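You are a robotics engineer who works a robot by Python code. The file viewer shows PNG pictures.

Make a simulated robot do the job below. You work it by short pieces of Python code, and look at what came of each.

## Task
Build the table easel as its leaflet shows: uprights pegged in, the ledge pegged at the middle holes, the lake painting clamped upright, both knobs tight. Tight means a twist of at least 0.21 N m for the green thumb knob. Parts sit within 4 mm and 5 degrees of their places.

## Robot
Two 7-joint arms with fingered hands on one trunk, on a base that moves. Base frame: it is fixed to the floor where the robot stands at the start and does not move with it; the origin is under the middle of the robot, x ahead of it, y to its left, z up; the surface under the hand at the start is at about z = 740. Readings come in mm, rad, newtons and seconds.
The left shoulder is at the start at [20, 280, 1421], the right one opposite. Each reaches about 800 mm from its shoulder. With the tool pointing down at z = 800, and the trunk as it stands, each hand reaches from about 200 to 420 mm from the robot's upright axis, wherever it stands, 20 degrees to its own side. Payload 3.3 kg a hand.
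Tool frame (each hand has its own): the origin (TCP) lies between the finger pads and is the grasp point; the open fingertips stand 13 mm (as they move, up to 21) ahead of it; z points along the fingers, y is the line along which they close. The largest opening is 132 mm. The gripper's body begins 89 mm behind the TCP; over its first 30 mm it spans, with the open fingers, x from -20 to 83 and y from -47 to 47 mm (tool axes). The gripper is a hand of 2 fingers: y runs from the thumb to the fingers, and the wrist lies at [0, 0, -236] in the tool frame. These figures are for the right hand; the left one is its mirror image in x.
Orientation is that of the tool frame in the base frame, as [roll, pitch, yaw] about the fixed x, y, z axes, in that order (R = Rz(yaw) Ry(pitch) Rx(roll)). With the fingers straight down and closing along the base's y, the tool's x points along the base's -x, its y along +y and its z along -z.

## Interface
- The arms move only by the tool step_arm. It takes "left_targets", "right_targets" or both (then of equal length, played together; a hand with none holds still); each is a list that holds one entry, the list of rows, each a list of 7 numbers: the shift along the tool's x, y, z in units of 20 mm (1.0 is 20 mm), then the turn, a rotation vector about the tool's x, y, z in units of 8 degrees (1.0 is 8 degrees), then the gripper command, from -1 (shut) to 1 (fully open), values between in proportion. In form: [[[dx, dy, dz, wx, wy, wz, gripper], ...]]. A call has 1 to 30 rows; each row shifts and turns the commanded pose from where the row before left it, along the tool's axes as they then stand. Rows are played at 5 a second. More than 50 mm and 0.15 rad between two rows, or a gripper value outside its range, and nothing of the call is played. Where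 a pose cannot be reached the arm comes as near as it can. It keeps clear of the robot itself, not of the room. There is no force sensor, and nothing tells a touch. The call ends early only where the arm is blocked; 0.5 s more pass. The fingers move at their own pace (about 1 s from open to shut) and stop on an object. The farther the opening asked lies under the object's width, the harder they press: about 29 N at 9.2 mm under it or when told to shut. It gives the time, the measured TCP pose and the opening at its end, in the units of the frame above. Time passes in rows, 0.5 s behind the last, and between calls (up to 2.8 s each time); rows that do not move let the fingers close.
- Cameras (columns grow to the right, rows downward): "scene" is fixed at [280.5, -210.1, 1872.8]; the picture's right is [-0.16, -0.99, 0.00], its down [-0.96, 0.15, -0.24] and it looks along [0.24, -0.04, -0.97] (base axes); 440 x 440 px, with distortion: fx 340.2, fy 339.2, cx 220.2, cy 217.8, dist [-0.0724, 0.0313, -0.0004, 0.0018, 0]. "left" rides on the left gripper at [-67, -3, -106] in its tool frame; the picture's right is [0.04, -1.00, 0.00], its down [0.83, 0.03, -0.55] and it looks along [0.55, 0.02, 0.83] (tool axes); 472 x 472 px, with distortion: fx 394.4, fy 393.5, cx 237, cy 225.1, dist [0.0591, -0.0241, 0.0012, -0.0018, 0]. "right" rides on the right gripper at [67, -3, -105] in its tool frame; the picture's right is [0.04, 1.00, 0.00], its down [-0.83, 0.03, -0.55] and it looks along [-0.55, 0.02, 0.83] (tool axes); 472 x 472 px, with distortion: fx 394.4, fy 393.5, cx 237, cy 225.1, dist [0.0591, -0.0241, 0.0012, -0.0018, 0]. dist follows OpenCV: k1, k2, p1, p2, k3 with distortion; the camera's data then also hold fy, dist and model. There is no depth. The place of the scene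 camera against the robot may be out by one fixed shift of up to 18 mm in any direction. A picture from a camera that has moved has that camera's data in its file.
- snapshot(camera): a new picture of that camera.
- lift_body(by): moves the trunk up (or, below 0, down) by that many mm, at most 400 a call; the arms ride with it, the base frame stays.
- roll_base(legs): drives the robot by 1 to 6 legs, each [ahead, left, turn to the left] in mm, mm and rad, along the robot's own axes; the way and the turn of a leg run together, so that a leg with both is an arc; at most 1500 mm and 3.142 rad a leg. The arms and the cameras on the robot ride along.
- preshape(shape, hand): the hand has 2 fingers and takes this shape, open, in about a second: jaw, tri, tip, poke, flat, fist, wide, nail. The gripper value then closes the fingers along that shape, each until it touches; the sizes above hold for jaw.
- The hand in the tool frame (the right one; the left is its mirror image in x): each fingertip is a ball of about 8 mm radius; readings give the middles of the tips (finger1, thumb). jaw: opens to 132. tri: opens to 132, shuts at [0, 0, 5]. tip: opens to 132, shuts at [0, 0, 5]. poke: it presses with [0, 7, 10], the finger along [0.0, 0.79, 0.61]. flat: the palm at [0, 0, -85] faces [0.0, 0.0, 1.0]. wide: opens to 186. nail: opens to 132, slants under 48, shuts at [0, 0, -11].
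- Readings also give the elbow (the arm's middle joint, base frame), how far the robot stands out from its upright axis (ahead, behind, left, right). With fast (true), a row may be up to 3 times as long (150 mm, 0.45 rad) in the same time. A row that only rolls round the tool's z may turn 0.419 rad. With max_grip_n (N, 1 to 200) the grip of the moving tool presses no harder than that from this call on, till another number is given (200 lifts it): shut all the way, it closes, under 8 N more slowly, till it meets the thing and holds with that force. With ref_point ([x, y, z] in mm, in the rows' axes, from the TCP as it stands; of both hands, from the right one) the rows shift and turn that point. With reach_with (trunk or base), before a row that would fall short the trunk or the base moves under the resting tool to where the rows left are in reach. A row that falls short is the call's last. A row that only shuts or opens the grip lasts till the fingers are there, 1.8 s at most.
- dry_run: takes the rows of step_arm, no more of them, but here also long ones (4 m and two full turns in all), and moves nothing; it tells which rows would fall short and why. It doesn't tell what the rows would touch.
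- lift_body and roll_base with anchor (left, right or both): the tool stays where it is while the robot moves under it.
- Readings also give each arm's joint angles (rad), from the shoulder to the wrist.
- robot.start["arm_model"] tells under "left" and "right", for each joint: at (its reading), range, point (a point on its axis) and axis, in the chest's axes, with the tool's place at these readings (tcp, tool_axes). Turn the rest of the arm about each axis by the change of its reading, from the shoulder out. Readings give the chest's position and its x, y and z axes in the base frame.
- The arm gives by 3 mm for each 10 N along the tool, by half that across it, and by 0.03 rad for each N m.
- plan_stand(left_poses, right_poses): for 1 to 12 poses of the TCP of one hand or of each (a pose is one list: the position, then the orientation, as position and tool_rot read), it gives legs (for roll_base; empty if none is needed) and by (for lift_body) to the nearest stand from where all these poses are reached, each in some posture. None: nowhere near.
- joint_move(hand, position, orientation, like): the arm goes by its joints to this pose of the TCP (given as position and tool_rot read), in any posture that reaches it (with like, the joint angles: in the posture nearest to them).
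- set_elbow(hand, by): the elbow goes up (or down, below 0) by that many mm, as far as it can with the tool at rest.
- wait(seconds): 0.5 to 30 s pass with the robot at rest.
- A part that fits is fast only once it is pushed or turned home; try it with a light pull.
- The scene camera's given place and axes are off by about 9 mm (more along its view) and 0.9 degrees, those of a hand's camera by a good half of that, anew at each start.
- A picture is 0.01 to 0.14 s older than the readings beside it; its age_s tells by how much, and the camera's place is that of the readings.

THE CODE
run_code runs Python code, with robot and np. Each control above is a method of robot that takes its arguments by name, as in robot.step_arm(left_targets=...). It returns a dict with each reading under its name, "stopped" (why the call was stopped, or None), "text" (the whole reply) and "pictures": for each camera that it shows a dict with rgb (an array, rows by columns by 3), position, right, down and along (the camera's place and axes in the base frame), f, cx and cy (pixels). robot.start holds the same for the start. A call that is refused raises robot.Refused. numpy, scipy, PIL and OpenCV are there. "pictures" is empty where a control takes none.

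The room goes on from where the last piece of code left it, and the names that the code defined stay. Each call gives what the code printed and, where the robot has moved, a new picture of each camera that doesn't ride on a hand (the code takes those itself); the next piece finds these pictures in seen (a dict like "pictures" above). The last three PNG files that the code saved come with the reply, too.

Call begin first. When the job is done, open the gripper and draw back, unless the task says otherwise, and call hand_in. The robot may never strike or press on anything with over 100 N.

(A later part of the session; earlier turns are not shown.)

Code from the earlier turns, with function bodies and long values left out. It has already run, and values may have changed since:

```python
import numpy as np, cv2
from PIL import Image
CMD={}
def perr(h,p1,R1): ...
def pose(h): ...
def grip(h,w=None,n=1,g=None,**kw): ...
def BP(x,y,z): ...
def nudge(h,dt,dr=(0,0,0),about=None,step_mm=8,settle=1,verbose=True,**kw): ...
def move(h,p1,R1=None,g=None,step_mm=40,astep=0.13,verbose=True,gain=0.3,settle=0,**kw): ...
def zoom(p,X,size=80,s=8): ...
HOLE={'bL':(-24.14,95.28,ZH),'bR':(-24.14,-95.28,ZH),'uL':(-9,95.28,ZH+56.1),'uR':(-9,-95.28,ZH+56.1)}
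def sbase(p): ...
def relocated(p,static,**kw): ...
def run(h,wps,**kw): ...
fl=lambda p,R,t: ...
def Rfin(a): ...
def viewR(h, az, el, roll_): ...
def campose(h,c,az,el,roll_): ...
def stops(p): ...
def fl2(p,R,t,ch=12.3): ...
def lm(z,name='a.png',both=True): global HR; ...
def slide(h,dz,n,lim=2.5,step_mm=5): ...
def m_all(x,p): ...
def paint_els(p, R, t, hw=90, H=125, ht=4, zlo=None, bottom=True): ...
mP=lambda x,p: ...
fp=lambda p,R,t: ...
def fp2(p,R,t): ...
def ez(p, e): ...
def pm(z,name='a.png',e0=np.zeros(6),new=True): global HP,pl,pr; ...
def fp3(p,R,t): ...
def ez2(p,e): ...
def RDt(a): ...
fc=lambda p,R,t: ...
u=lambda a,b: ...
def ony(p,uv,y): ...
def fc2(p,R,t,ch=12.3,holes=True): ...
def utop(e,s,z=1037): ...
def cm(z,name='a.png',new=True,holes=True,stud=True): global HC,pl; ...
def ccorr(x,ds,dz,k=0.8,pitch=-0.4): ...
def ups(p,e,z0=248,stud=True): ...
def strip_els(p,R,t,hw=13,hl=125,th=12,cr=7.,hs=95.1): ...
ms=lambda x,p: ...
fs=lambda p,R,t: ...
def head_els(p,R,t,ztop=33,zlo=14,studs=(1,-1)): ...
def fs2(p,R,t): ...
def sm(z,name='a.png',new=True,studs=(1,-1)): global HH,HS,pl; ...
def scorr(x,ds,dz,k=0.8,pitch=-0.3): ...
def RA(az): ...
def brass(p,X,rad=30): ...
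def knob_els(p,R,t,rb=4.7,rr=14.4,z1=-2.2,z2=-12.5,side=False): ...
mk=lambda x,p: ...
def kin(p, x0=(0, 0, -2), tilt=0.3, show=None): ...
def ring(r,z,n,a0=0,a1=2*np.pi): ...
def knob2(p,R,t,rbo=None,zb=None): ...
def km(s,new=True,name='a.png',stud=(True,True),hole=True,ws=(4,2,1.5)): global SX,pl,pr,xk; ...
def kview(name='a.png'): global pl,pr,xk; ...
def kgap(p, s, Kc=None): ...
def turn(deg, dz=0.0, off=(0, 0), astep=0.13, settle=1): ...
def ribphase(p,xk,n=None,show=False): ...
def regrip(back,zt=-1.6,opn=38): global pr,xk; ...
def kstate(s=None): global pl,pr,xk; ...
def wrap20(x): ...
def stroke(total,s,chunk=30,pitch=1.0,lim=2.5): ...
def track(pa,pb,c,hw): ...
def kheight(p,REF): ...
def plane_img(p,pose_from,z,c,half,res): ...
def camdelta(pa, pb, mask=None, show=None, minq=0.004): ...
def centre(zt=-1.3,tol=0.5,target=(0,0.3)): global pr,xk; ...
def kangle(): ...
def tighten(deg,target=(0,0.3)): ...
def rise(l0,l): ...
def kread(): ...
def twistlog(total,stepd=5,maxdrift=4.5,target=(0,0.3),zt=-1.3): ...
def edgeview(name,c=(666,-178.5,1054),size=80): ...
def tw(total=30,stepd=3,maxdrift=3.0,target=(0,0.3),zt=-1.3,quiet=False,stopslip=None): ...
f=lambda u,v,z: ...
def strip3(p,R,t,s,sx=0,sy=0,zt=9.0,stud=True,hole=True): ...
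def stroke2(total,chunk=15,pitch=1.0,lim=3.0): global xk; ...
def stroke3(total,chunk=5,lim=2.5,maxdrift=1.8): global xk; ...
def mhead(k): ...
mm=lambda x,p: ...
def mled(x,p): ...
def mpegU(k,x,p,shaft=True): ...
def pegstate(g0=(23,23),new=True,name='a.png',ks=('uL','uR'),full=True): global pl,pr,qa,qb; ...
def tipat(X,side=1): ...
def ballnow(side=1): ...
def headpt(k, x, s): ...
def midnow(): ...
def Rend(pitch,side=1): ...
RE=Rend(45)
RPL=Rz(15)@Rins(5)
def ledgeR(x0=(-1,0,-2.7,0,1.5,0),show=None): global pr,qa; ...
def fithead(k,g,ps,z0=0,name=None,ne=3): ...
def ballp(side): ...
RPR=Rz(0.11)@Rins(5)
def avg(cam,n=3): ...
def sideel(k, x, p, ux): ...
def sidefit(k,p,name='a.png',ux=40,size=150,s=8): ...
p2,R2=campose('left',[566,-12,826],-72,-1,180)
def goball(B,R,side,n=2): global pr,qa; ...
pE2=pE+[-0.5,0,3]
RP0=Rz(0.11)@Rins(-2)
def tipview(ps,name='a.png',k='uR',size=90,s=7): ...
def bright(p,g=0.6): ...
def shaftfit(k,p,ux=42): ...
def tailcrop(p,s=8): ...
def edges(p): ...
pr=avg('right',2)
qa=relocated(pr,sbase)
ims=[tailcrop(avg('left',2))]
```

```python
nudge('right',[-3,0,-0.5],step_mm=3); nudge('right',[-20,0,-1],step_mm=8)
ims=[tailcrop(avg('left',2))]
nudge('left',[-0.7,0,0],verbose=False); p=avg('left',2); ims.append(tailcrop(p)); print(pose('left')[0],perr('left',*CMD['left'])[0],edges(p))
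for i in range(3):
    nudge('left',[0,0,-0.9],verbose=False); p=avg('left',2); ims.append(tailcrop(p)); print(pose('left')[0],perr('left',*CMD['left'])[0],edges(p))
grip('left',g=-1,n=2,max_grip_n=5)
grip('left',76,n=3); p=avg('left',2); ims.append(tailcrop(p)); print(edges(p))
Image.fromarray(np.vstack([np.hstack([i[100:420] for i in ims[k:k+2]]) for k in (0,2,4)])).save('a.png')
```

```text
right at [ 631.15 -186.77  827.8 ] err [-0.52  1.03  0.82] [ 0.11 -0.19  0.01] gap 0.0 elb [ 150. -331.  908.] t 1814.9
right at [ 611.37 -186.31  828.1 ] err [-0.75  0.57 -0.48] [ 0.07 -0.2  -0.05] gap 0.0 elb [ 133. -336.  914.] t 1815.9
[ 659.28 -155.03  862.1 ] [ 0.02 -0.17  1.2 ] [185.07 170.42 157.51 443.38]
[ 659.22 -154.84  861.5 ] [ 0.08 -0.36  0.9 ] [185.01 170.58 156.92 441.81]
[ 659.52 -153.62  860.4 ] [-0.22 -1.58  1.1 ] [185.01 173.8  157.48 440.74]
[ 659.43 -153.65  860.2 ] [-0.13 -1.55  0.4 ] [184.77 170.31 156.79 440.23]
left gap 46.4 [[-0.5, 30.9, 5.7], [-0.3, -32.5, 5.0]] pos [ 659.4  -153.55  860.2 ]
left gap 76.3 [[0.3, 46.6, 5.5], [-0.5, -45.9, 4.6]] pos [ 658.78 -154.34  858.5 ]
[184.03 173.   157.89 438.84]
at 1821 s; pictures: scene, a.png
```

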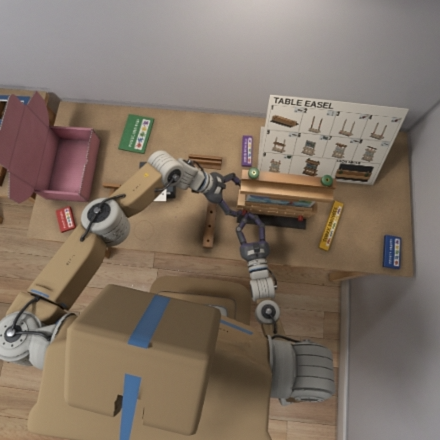

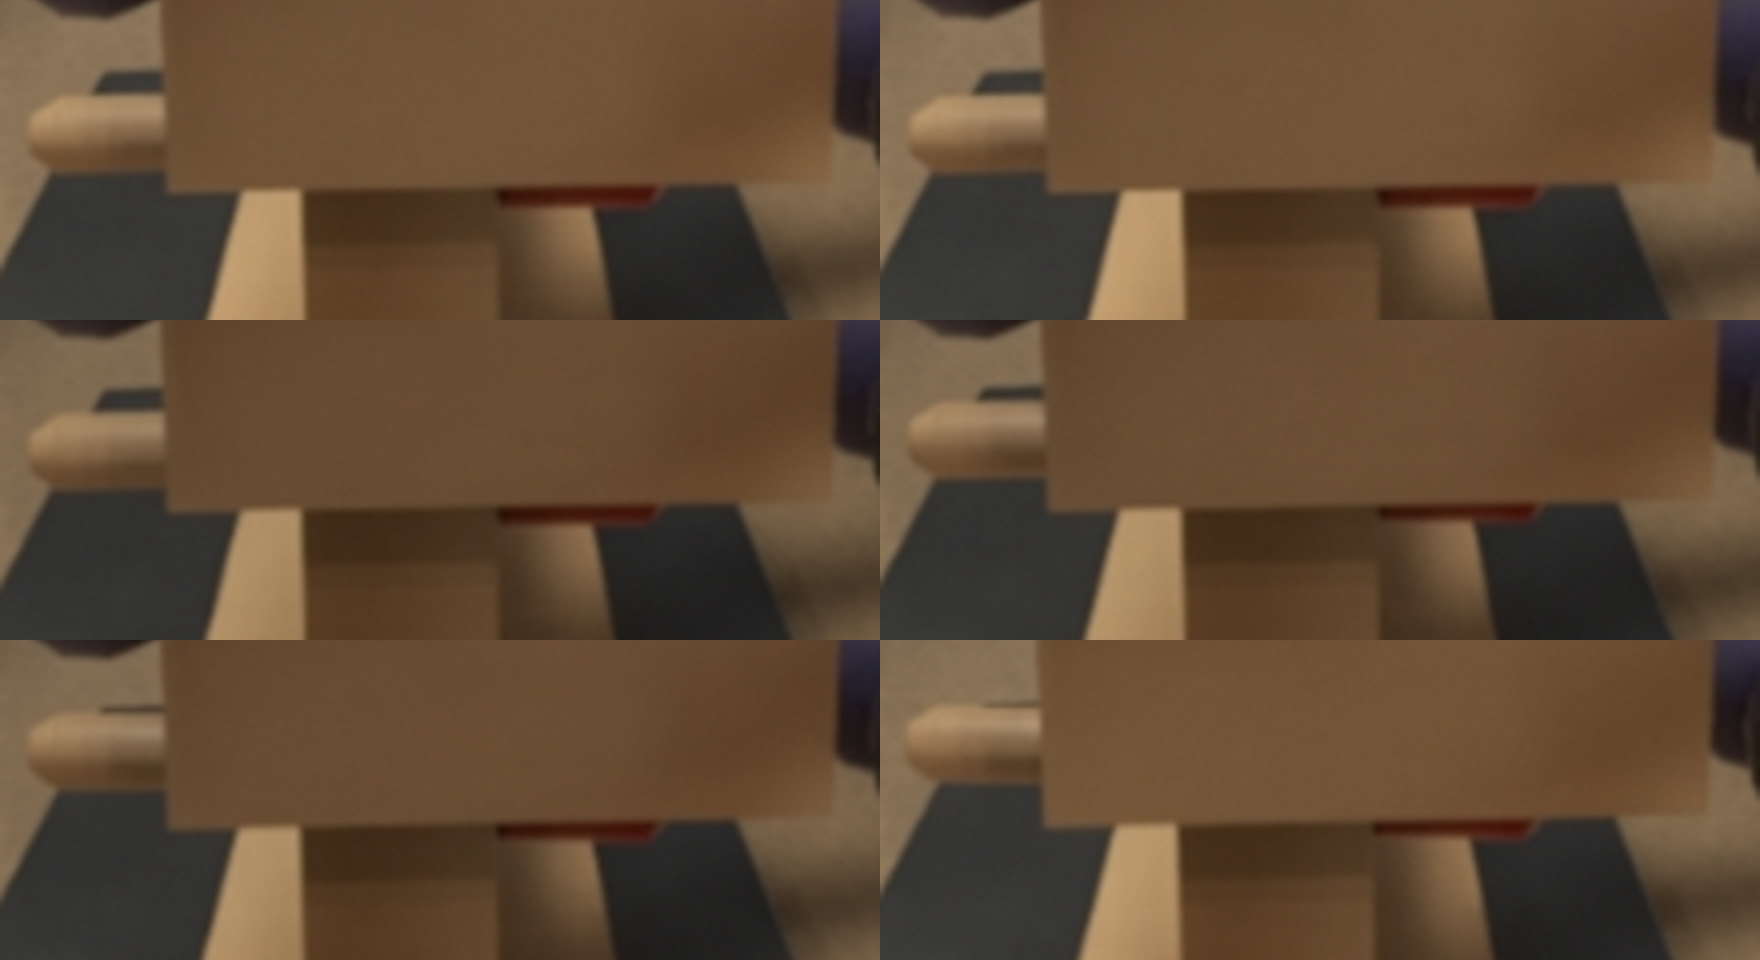

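```python
run('right',[(np.array([595,-200,828.]),RPL),(np.array([595,-361,828.]),RPR)])
run('left',[(pE2-RE[:,2]*45+[-1.2,0,0],RE),(np.array([630,-100,885.]),RE),(p2-40*R2[:,2],R2)])
grip('left',g=1,n=2)
run('left',[(p2,R2)],step_mm=15)
pl=avg('left')
sidefit('uL',pl,'a.png',ux=42); sidefit('uR',pl,'b.png',ux=42); shaftfit('uL',pl); shaftfit('uR',pl)
```

```text
right at [ 597.79 -364.28  828.1 ] err [-2.79  3.28 -0.1 ] [0.03 0.08 0.01] gap 0.0 elb [ 103. -385.  934.] t 1822.9
[-0.476, 0.286, -0.072, 1.874, 0.18, 0.103, 1.82]
left at [594.59 -99.31 842.3 ] err [-0.58 -0.74  1.51] [-0.31  0.19 -0.14] gap 76.4 elb [420. 319. 996.] t 1826.6
[0.791, 0.302, -1.126, 1.627, -0.682, -0.379, -0.635]
left gap 131.2 [[0.3, 74.2, 4.9], [-0.1, -74.9, 5.6]] pos [594.35 -99.17 842.2 ]
left at [ 602.92 -130.41  821.5 ] err [ 1.28 -0.96 -0.37] [-0.28 -0.05  0.08] gap 131.2 elb [424. 285. 993.] t 1828.9
[0.794, 0.187, -1.166, 1.442, -0.614, -0.337, -0.723]
uL cam shift [0.57 0.96 0.82] upright dx -0.54 lean -0.94 | gap -0.05 dz -0.71 tilt -3.37 yaw -2.22
uR cam shift [0.57 0.96 0.82] upright dx -0.95 lean -1.18 | gap 1.42 dz -0.28 tilt -4.65 yaw -0.58
uL upright dx -0.43 lean -0.68 | gap -1.39 dz -0.78 tilt -3.51
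uR upright dx -1.01 lean -1.41 | gap 1.59 dz -0.40 tilt -4.89
at 1829 s; pictures: scene, a.png, b.png
```

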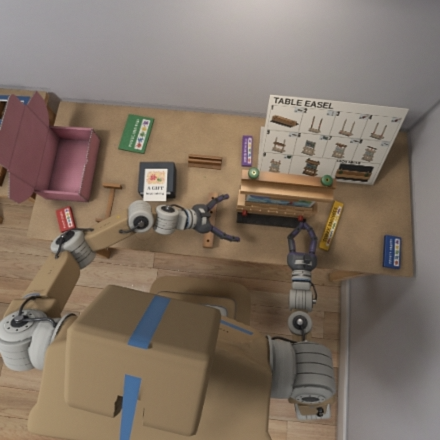

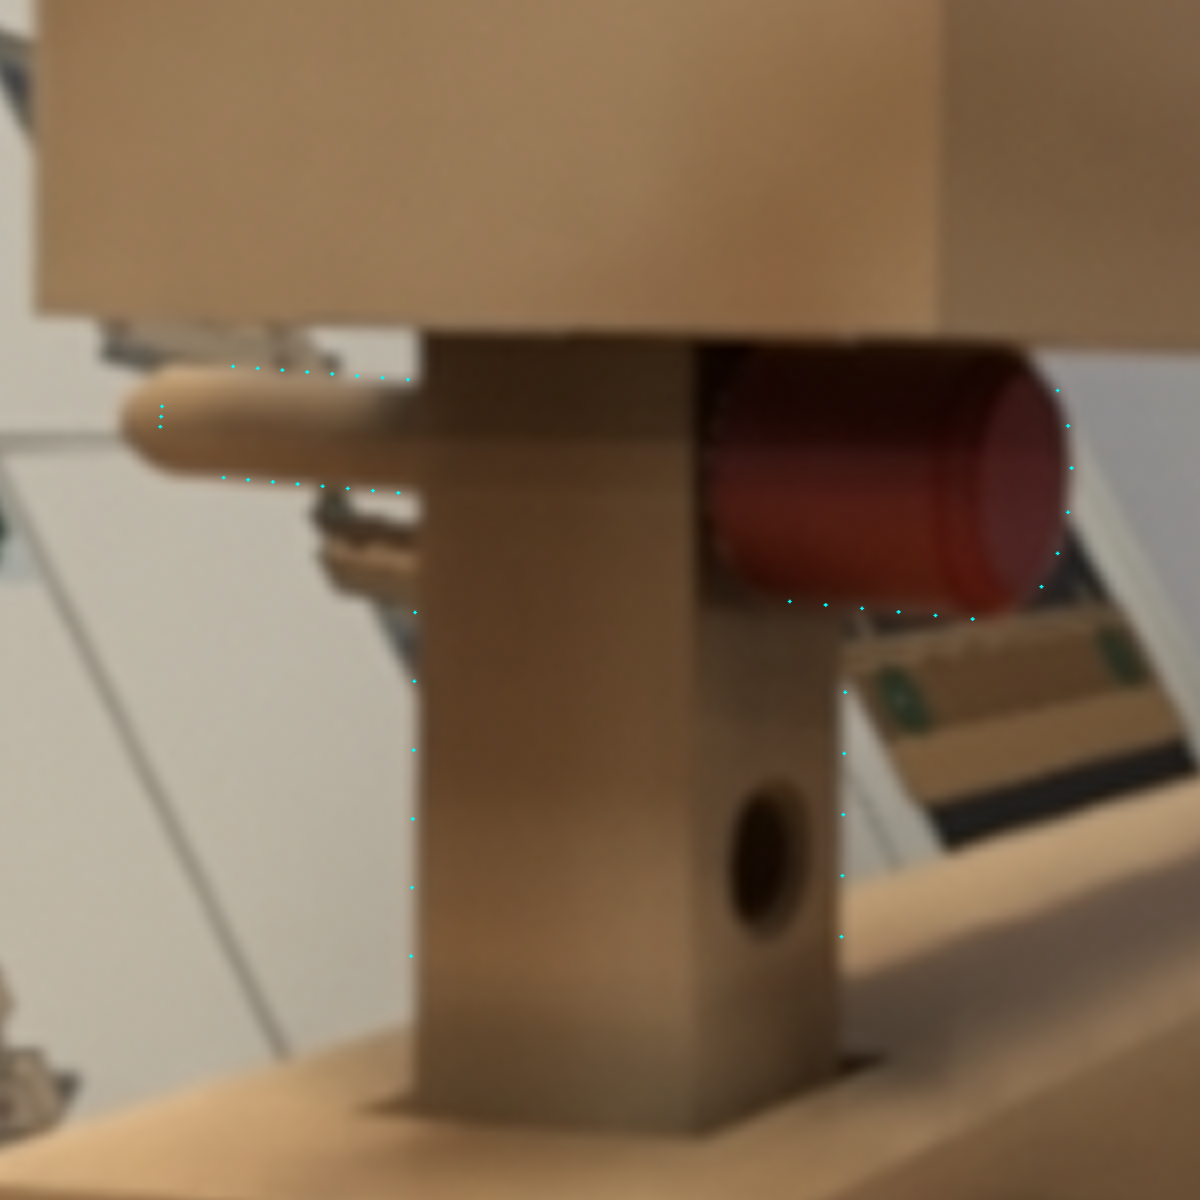

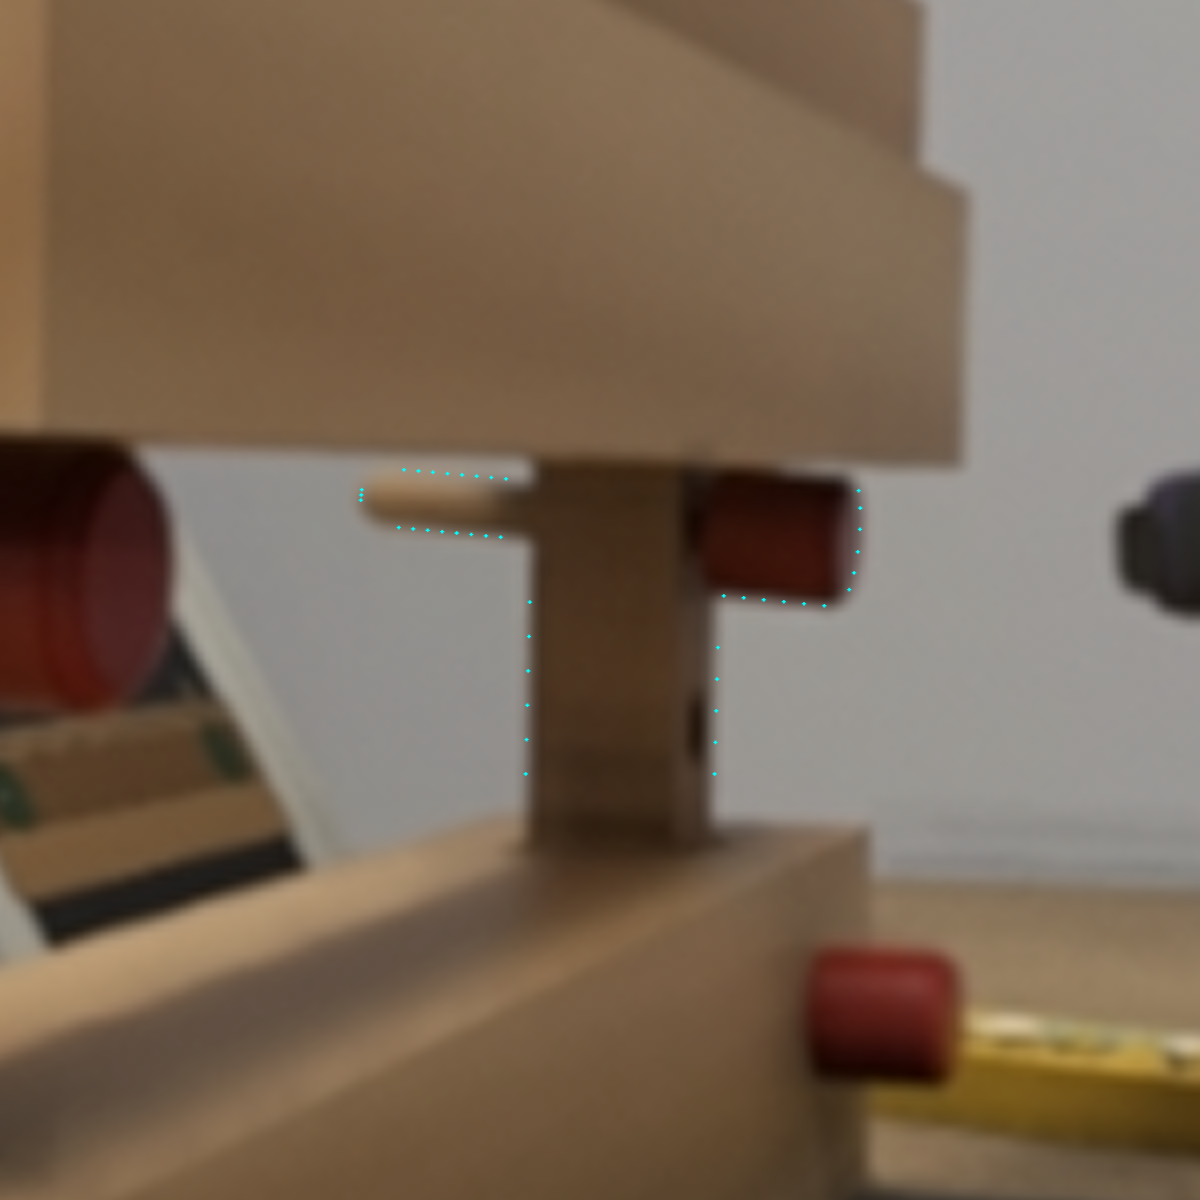

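```python
print(RPR)
move('right',np.array([612,-360.6,828.0]),RPR,step_mm=8,settle=1)
move('right',np.array([626,-360.6,828.0]),RPR,step_mm=5,settle=1)
pr=avg('right',2); qa=relocated(pr,sbase); print(qa['position']-pr['position'],midnow(),ballp(1),ballp(-1),BP(-25,HOLE['uR'][1],829.5))
Image.fromarray(pr['rgb']).resize((944,944),Image.LANCZOS).save('b.png')
pl=avg('left'); tipview([pl],size=110,s=8)
```

```text
[[ 0.09  0.    1.  ]
 [ 0.   -1.    0.  ]
 [ 1.   -0.   -0.09]]
right at [ 613.68 -361.02  827.9 ] err [-1.68  0.42  0.1 ] [ 0.07  0.08 -0.05] gap 0.0 elb [ 121. -381.  927.] t 1829.8
right at [ 626.1  -359.49  828.6 ] err [-0.1  -1.11 -0.6 ] [0.06 0.08 0.12] gap 0.0 elb [ 131. -382.  921.] t 1830.9
[ 0.69  0.67 -0.31] [ 631.18 -358.82  827.91] [ 631.77 -365.82  827.87] [ 631.78 -351.82  827.85] [ 646.01 -367.75  829.5 ]
at 1831 s; pictures: scene, b.png, a.png
```

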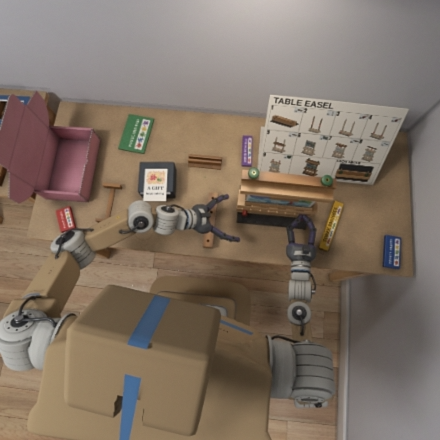

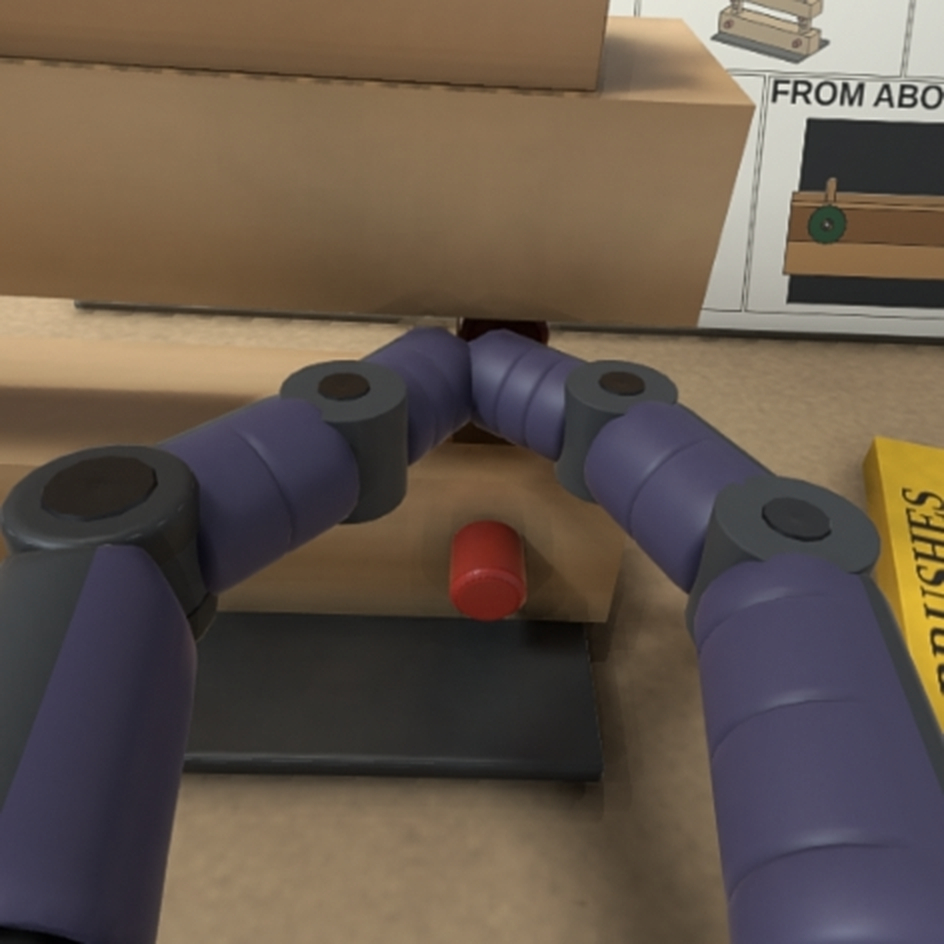

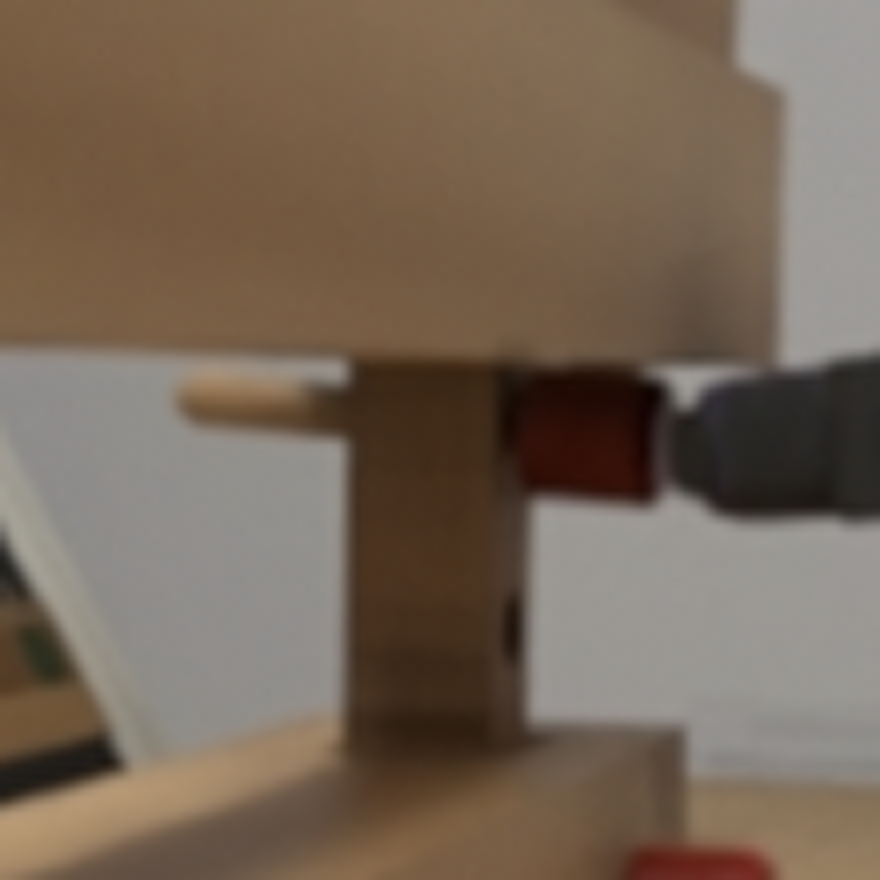

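```python
nudge('right',[2.2,-1.2,0.3])
ps=[avg('left',2)]
for i in range(5):
    nudge('right',[0,0,0.8],verbose=False); p=avg('left',3); ps.append(p); print(pose('right')[0],perr('right',*CMD['right'])[0]); x=shaftfit('uR',p)
    if x[4]>-1.8: break
tipview(ps[-3:],size=90,s=7); shaftfit('uL',ps[-1])
```

```text
right at [ 628.15 -360.6   828.8 ] err [ 0.08 -0.86 -0.32] [0.04 0.06 0.09] gap 0.0 elb [ 133. -380.  925.] t 1831.5
[ 627.94 -360.56  829.2 ] [ 0.29 -0.91  0.08]
uR upright dx -1.00 lean -1.45 | gap 1.58 dz -0.41 tilt -4.93
[ 627.79 -360.8   829.2 ] [ 0.44 -0.66  0.88]
uR upright dx -1.03 lean -1.42 | gap 1.60 dz -0.40 tilt -4.90
[ 627.06 -360.38  830.1 ] [ 1.17 -1.09  0.78]
uR upright dx -0.48 lean -1.43 | gap 1.58 dz -0.41 tilt -4.45
[ 625.67 -359.81  832.2 ] [ 2.56 -1.65 -0.52]
uR upright dx -0.19 lean -1.38 | gap 1.28 dz -0.41 tilt -2.45
[ 626.69 -359.75  832.6 ] [ 1.54 -1.72 -0.12]
uR upright dx 0.21 lean -1.13 | gap 0.82 dz -0.41 tilt -1.23
uL upright dx 0.63 lean -0.50 | gap 1.50 dz -0.80 tilt -3.63
at 1835 s; pictures: scene, a.png
```

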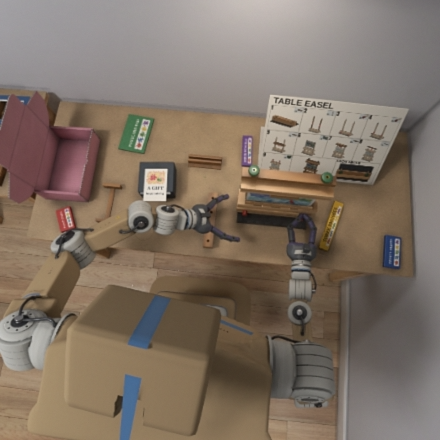

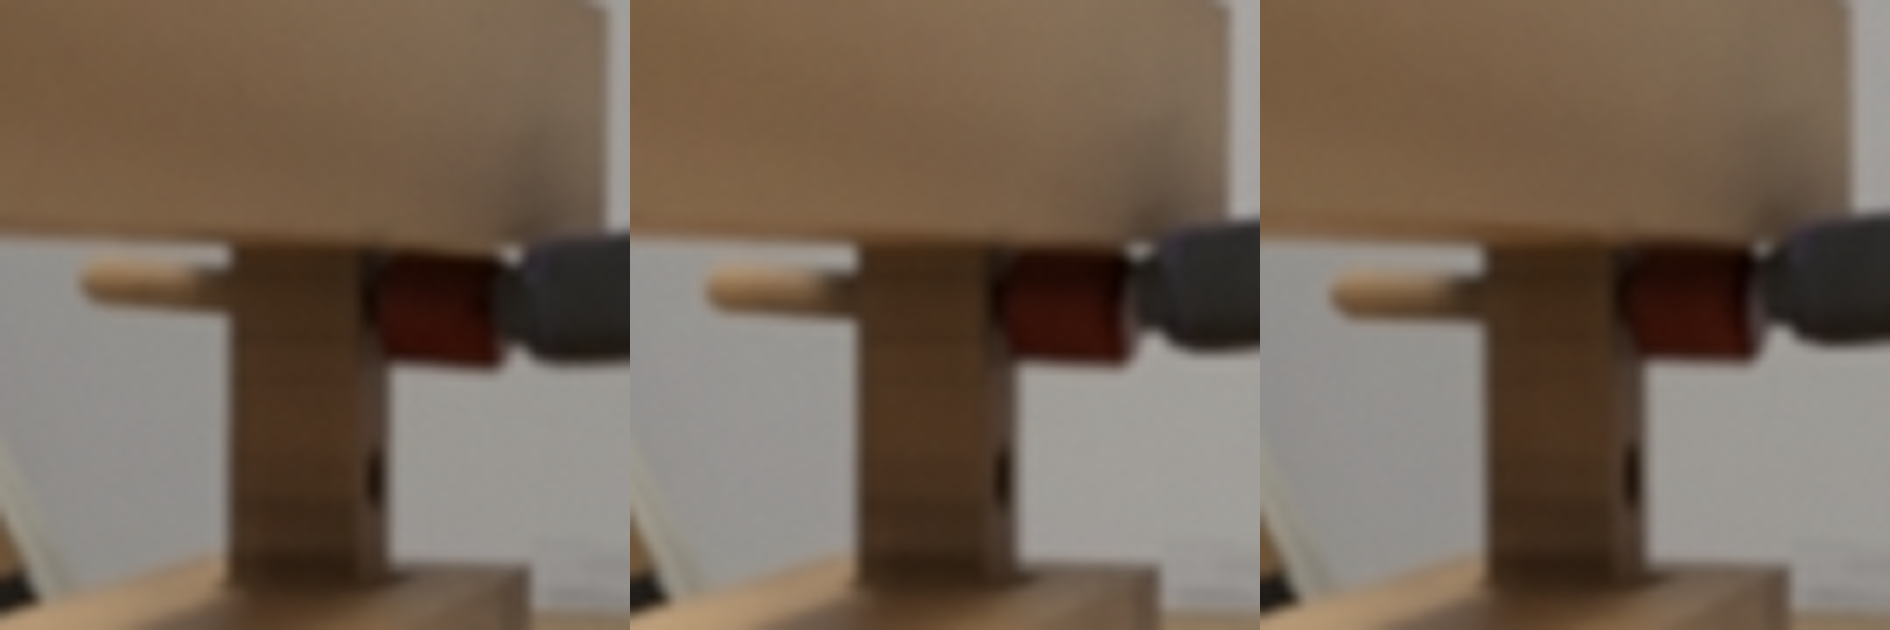

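```python
ps=[]
for i in range(5):
    nudge('right',[0.9,0,-0.15],verbose=False); p=avg('left',3); ps.append(p); e=perr('right',*CMD['right'])[0]; print(pose('right')[0],e); x=shaftfit('uR',p)
    if x[2]<0.15 or e[0]>3.2: break
tipview(ps[-3:],size=90,s=7); sidefit('uL',ps[-1],None,ux=42)
```

```text
[ 626.89 -360.11  832.5 ] [ 2.24 -1.36 -0.17]
uR upright dx 0.10 lean -1.16 | gap 0.78 dz -0.41 tilt -1.20
[ 627.72 -360.51  832.2 ] [ 2.31 -0.95 -0.02]
uR upright dx 0.21 lean -1.05 | gap 0.90 dz -0.41 tilt -1.10
[ 629.61 -359.08  833.  ] [ 1.32 -2.39 -0.97]
uR upright dx 0.20 lean -1.10 | gap 0.84 dz -0.41 tilt -1.16
[ 630.15 -360.7   830.7 ] [ 1.69 -0.77  1.18]
uR upright dx 0.15 lean -1.08 | gap -0.06 dz -0.41 tilt -2.00
uL cam shift [0.46 0.87 0.91] upright dx -0.04 lean -1.33 | gap 1.27 dz -0.58 tilt -3.80 yaw -0.15
at 1838 s; pictures: scene, a.png
```

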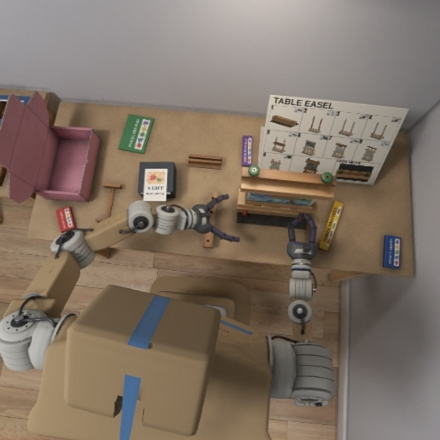

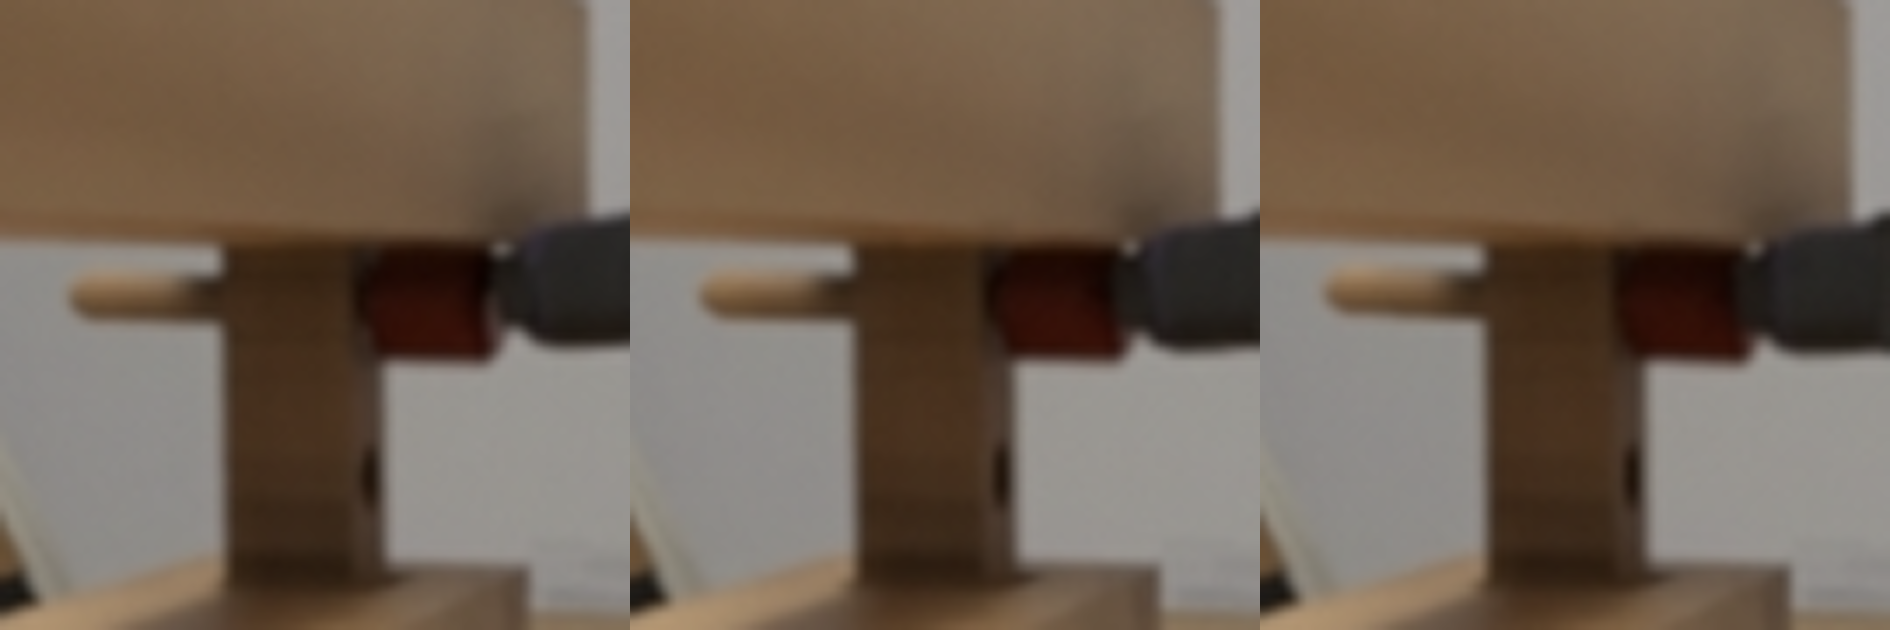

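```python
ps=[]
for d in ([-1.5,0,-0.6],[-1.5,0,-1.0],[-2,0,-1.5],[-14,0,-1]):
    nudge('right',d,verbose=False,step_mm=5); p=avg('left',3); ps.append(p); e=perr('right',*CMD['right'])[0]; print(pose('right')[0],e); x=shaftfit('uR',p)
pl=avg('left',4)
sidefit('uL',pl,'a.png',ux=42); sidefit('uR',pl,'b.png',ux=42); shaftfit('uL',pl); shaftfit('uR',pl)
```

```text
[ 629.73 -360.7   830.6 ] [ 0.6  -0.76  0.68]
uR upright dx 0.08 lean -1.02 | gap -0.12 dz -0.40 tilt -2.95
[ 627.46 -361.1   830.9 ] [ 1.37 -0.37 -0.62]
uR upright dx -0.48 lean -1.28 | gap 0.20 dz -0.41 tilt -4.28
[ 626.75 -358.8   829.6 ] [ 0.08 -2.66 -0.82]
uR upright dx -0.93 lean -1.31 | gap 0.54 dz -0.40 tilt -4.71
[ 613.73 -361.21  827.9 ] [-0.9  -0.26 -0.12]
uR upright dx -0.96 lean -1.31 | gap 0.56 dz -0.40 tilt -4.71
uL cam shift [0.5  0.93 0.85] upright dx -0.52 lean -0.87 | gap 0.17 dz -0.68 tilt -4.67 yaw -2.36
uR cam shift [0.5  0.93 0.85] upright dx -0.91 lean -1.08 | gap 0.40 dz -0.28 tilt -4.42 yaw -0.56
uL upright dx -0.47 lean -0.73 | gap -1.30 dz -0.78 tilt -5.01
uR upright dx -0.97 lean -1.29 | gap 0.60 dz -0.40 tilt -4.65
at 1841 s; pictures: scene, a.png, b.png
```

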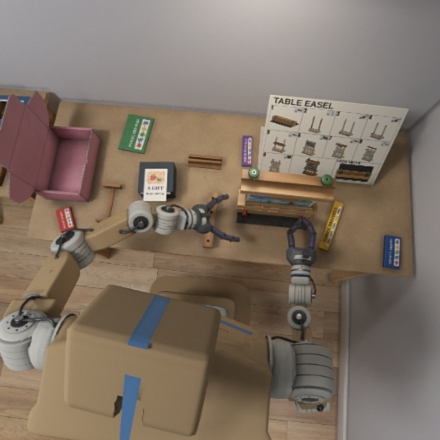

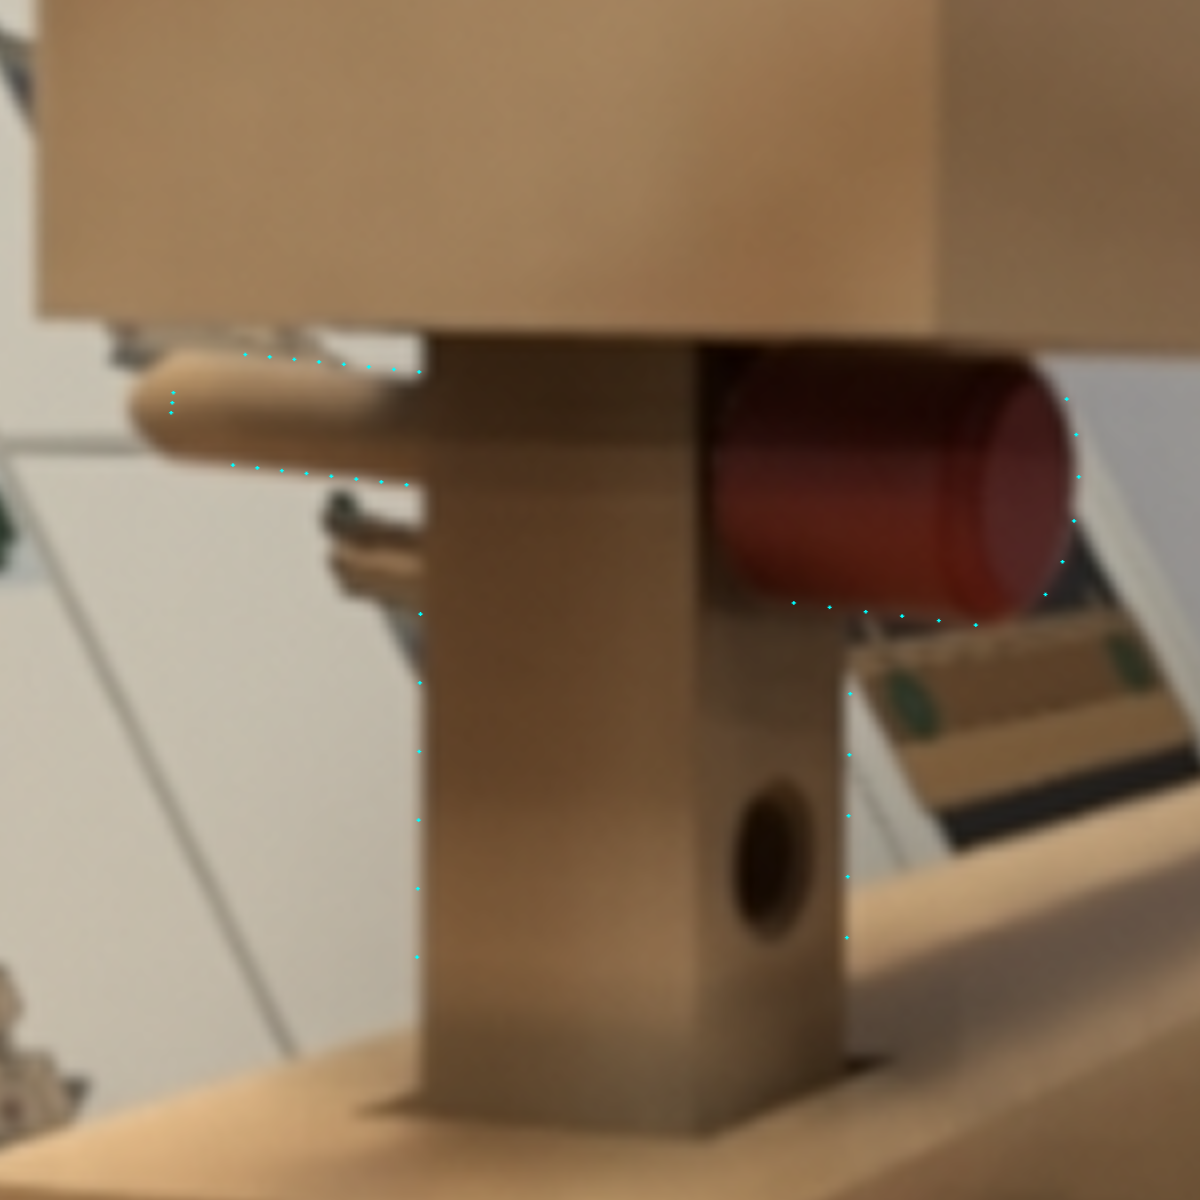

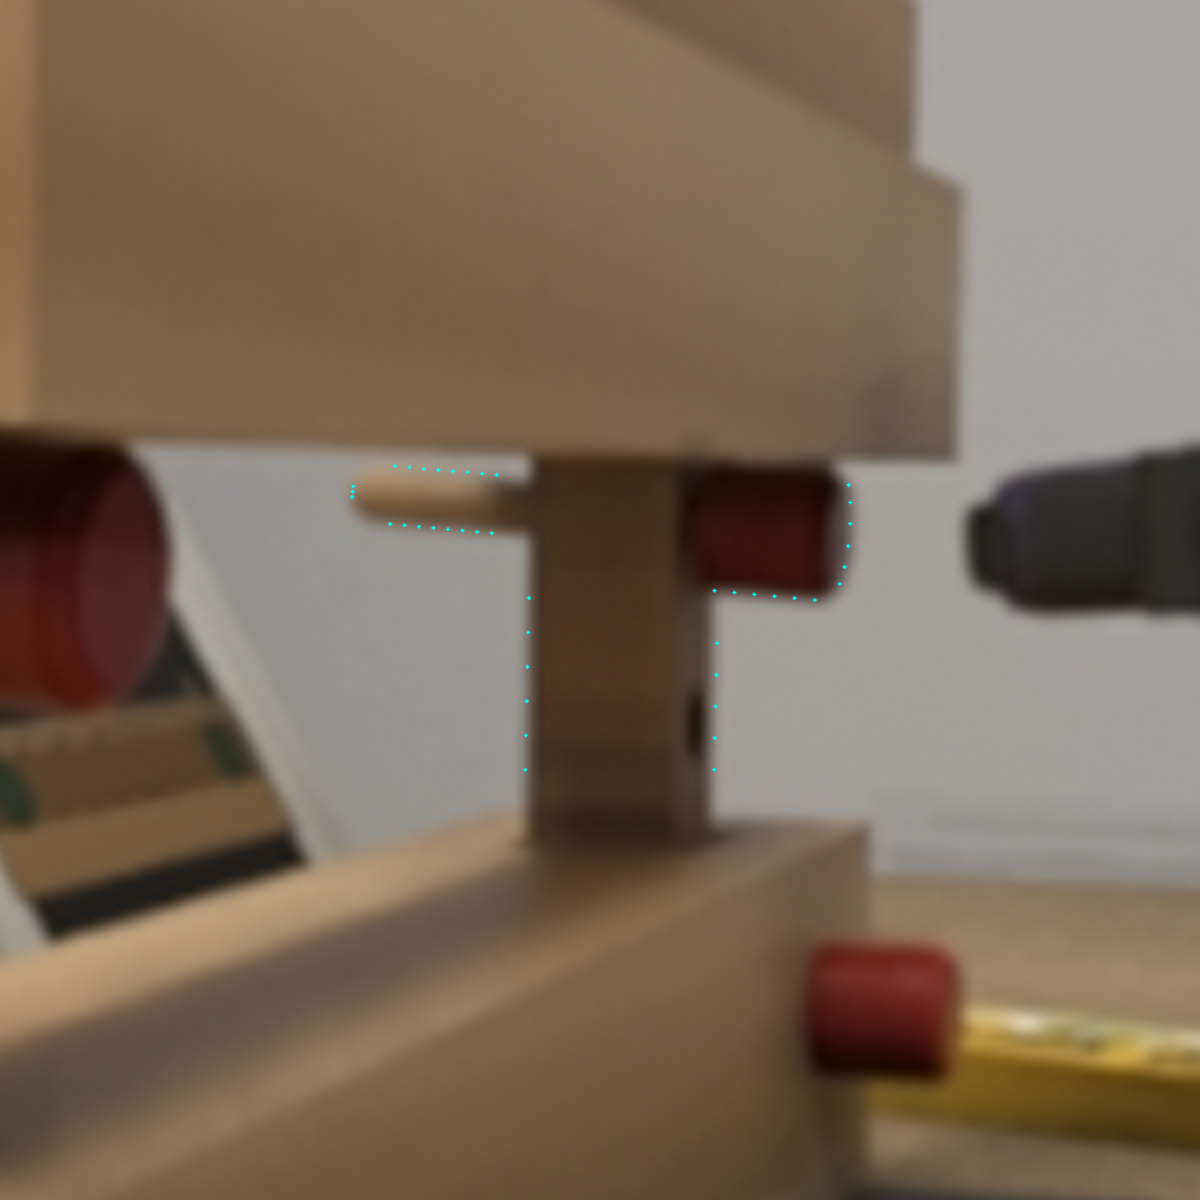

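```python
run('right',[(np.array([596,-366,826.]),RP0)],step_mm=10)
grip('right',29,n=3)
G=BP(-23.5,HOLE['uR'][1],826); print(G)
move('right',np.array([618,-365.6,825.6]),RP0,step_mm=8,settle=1)
pr=avg('right',2); qa=relocated(pr,sbase); print(qa['position']-pr['position'],midnow(),G)
Image.fromarray(zoom(pr,BP(-20,HOLE['uR'][1],826),160,6)).save('b.png')
```

```text
right at [ 595.19 -363.83  825.9 ] err [ 0.81 -2.17  0.1 ] [-0.21 -0.02  0.12] gap 0.0 elb [ 114. -376.  931.] t 1841.7
[-0.443, 0.262, -0.093, 1.733, 0.218, 0.33, 1.831]
right gap 28.0 [[0.5, 22.8, 4.6], [0.2, -23.3, 4.8]] pos [ 595.35 -363.69  826.1 ]
[ 647.51 -367.75  826.  ]
right at [ 618.53 -364.49  825.4 ] err [-0.53 -1.11  0.2 ] [-0.24  0.09 -0.22] gap 28.0 elb [ 132. -377.  925.] t 1844.3
[ 5.82 -1.25 -4.59] [ 628.75 -365.72  820.97] [ 647.51 -367.75  826.  ]
at 1844 s; pictures: scene, b.png
```

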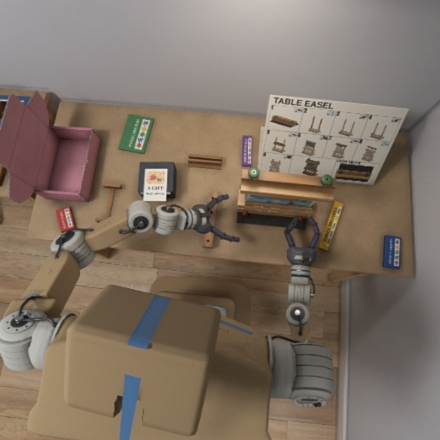

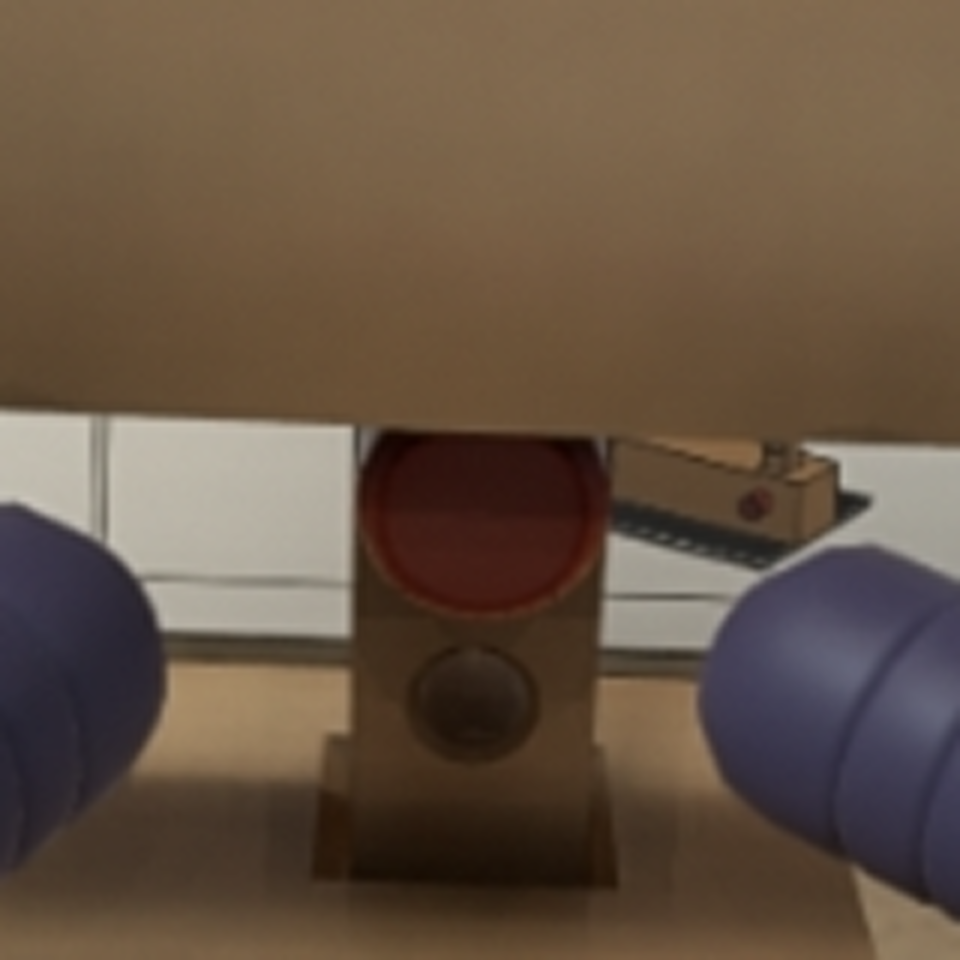

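```python
move('right',np.array([630,-366.4,824.8]),RP0,step_mm=6,settle=1,gain=0.5)
move('right',np.array([642.6,-366.3,824.8]),RP0,step_mm=4,settle=1,gain=0.5)
pr=avg('right',2)
Image.fromarray(zoom(pr,BP(-20,HOLE['uR'][1],826),160,6)).save('b.png')
pl=avg('left',3); tipview([pl],size=110,s=8); shaftfit('uR',pl); shaftfit('uL',pl)
```

```text
right at [ 628.21 -366.69  825.7 ] err [ 1.79  0.29 -0.9 ] [-0.24  0.09 -0.11] gap 28.0 elb [ 141. -380.  920.] t 1845.2
right at [ 642.17 -365.9   825.3 ] err [ 0.43 -0.4  -0.5 ] [ 0.24  0.15 -0.16] gap 28.0 elb [ 156. -375.  917.] t 1846.3
uR upright dx -0.90 lean -1.34 | gap 0.56 dz -0.40 tilt -4.67
uL upright dx -0.44 lean -0.77 | gap -1.27 dz -0.78 tilt -5.02
at 1846 s; pictures: scene, b.png, a.png
```

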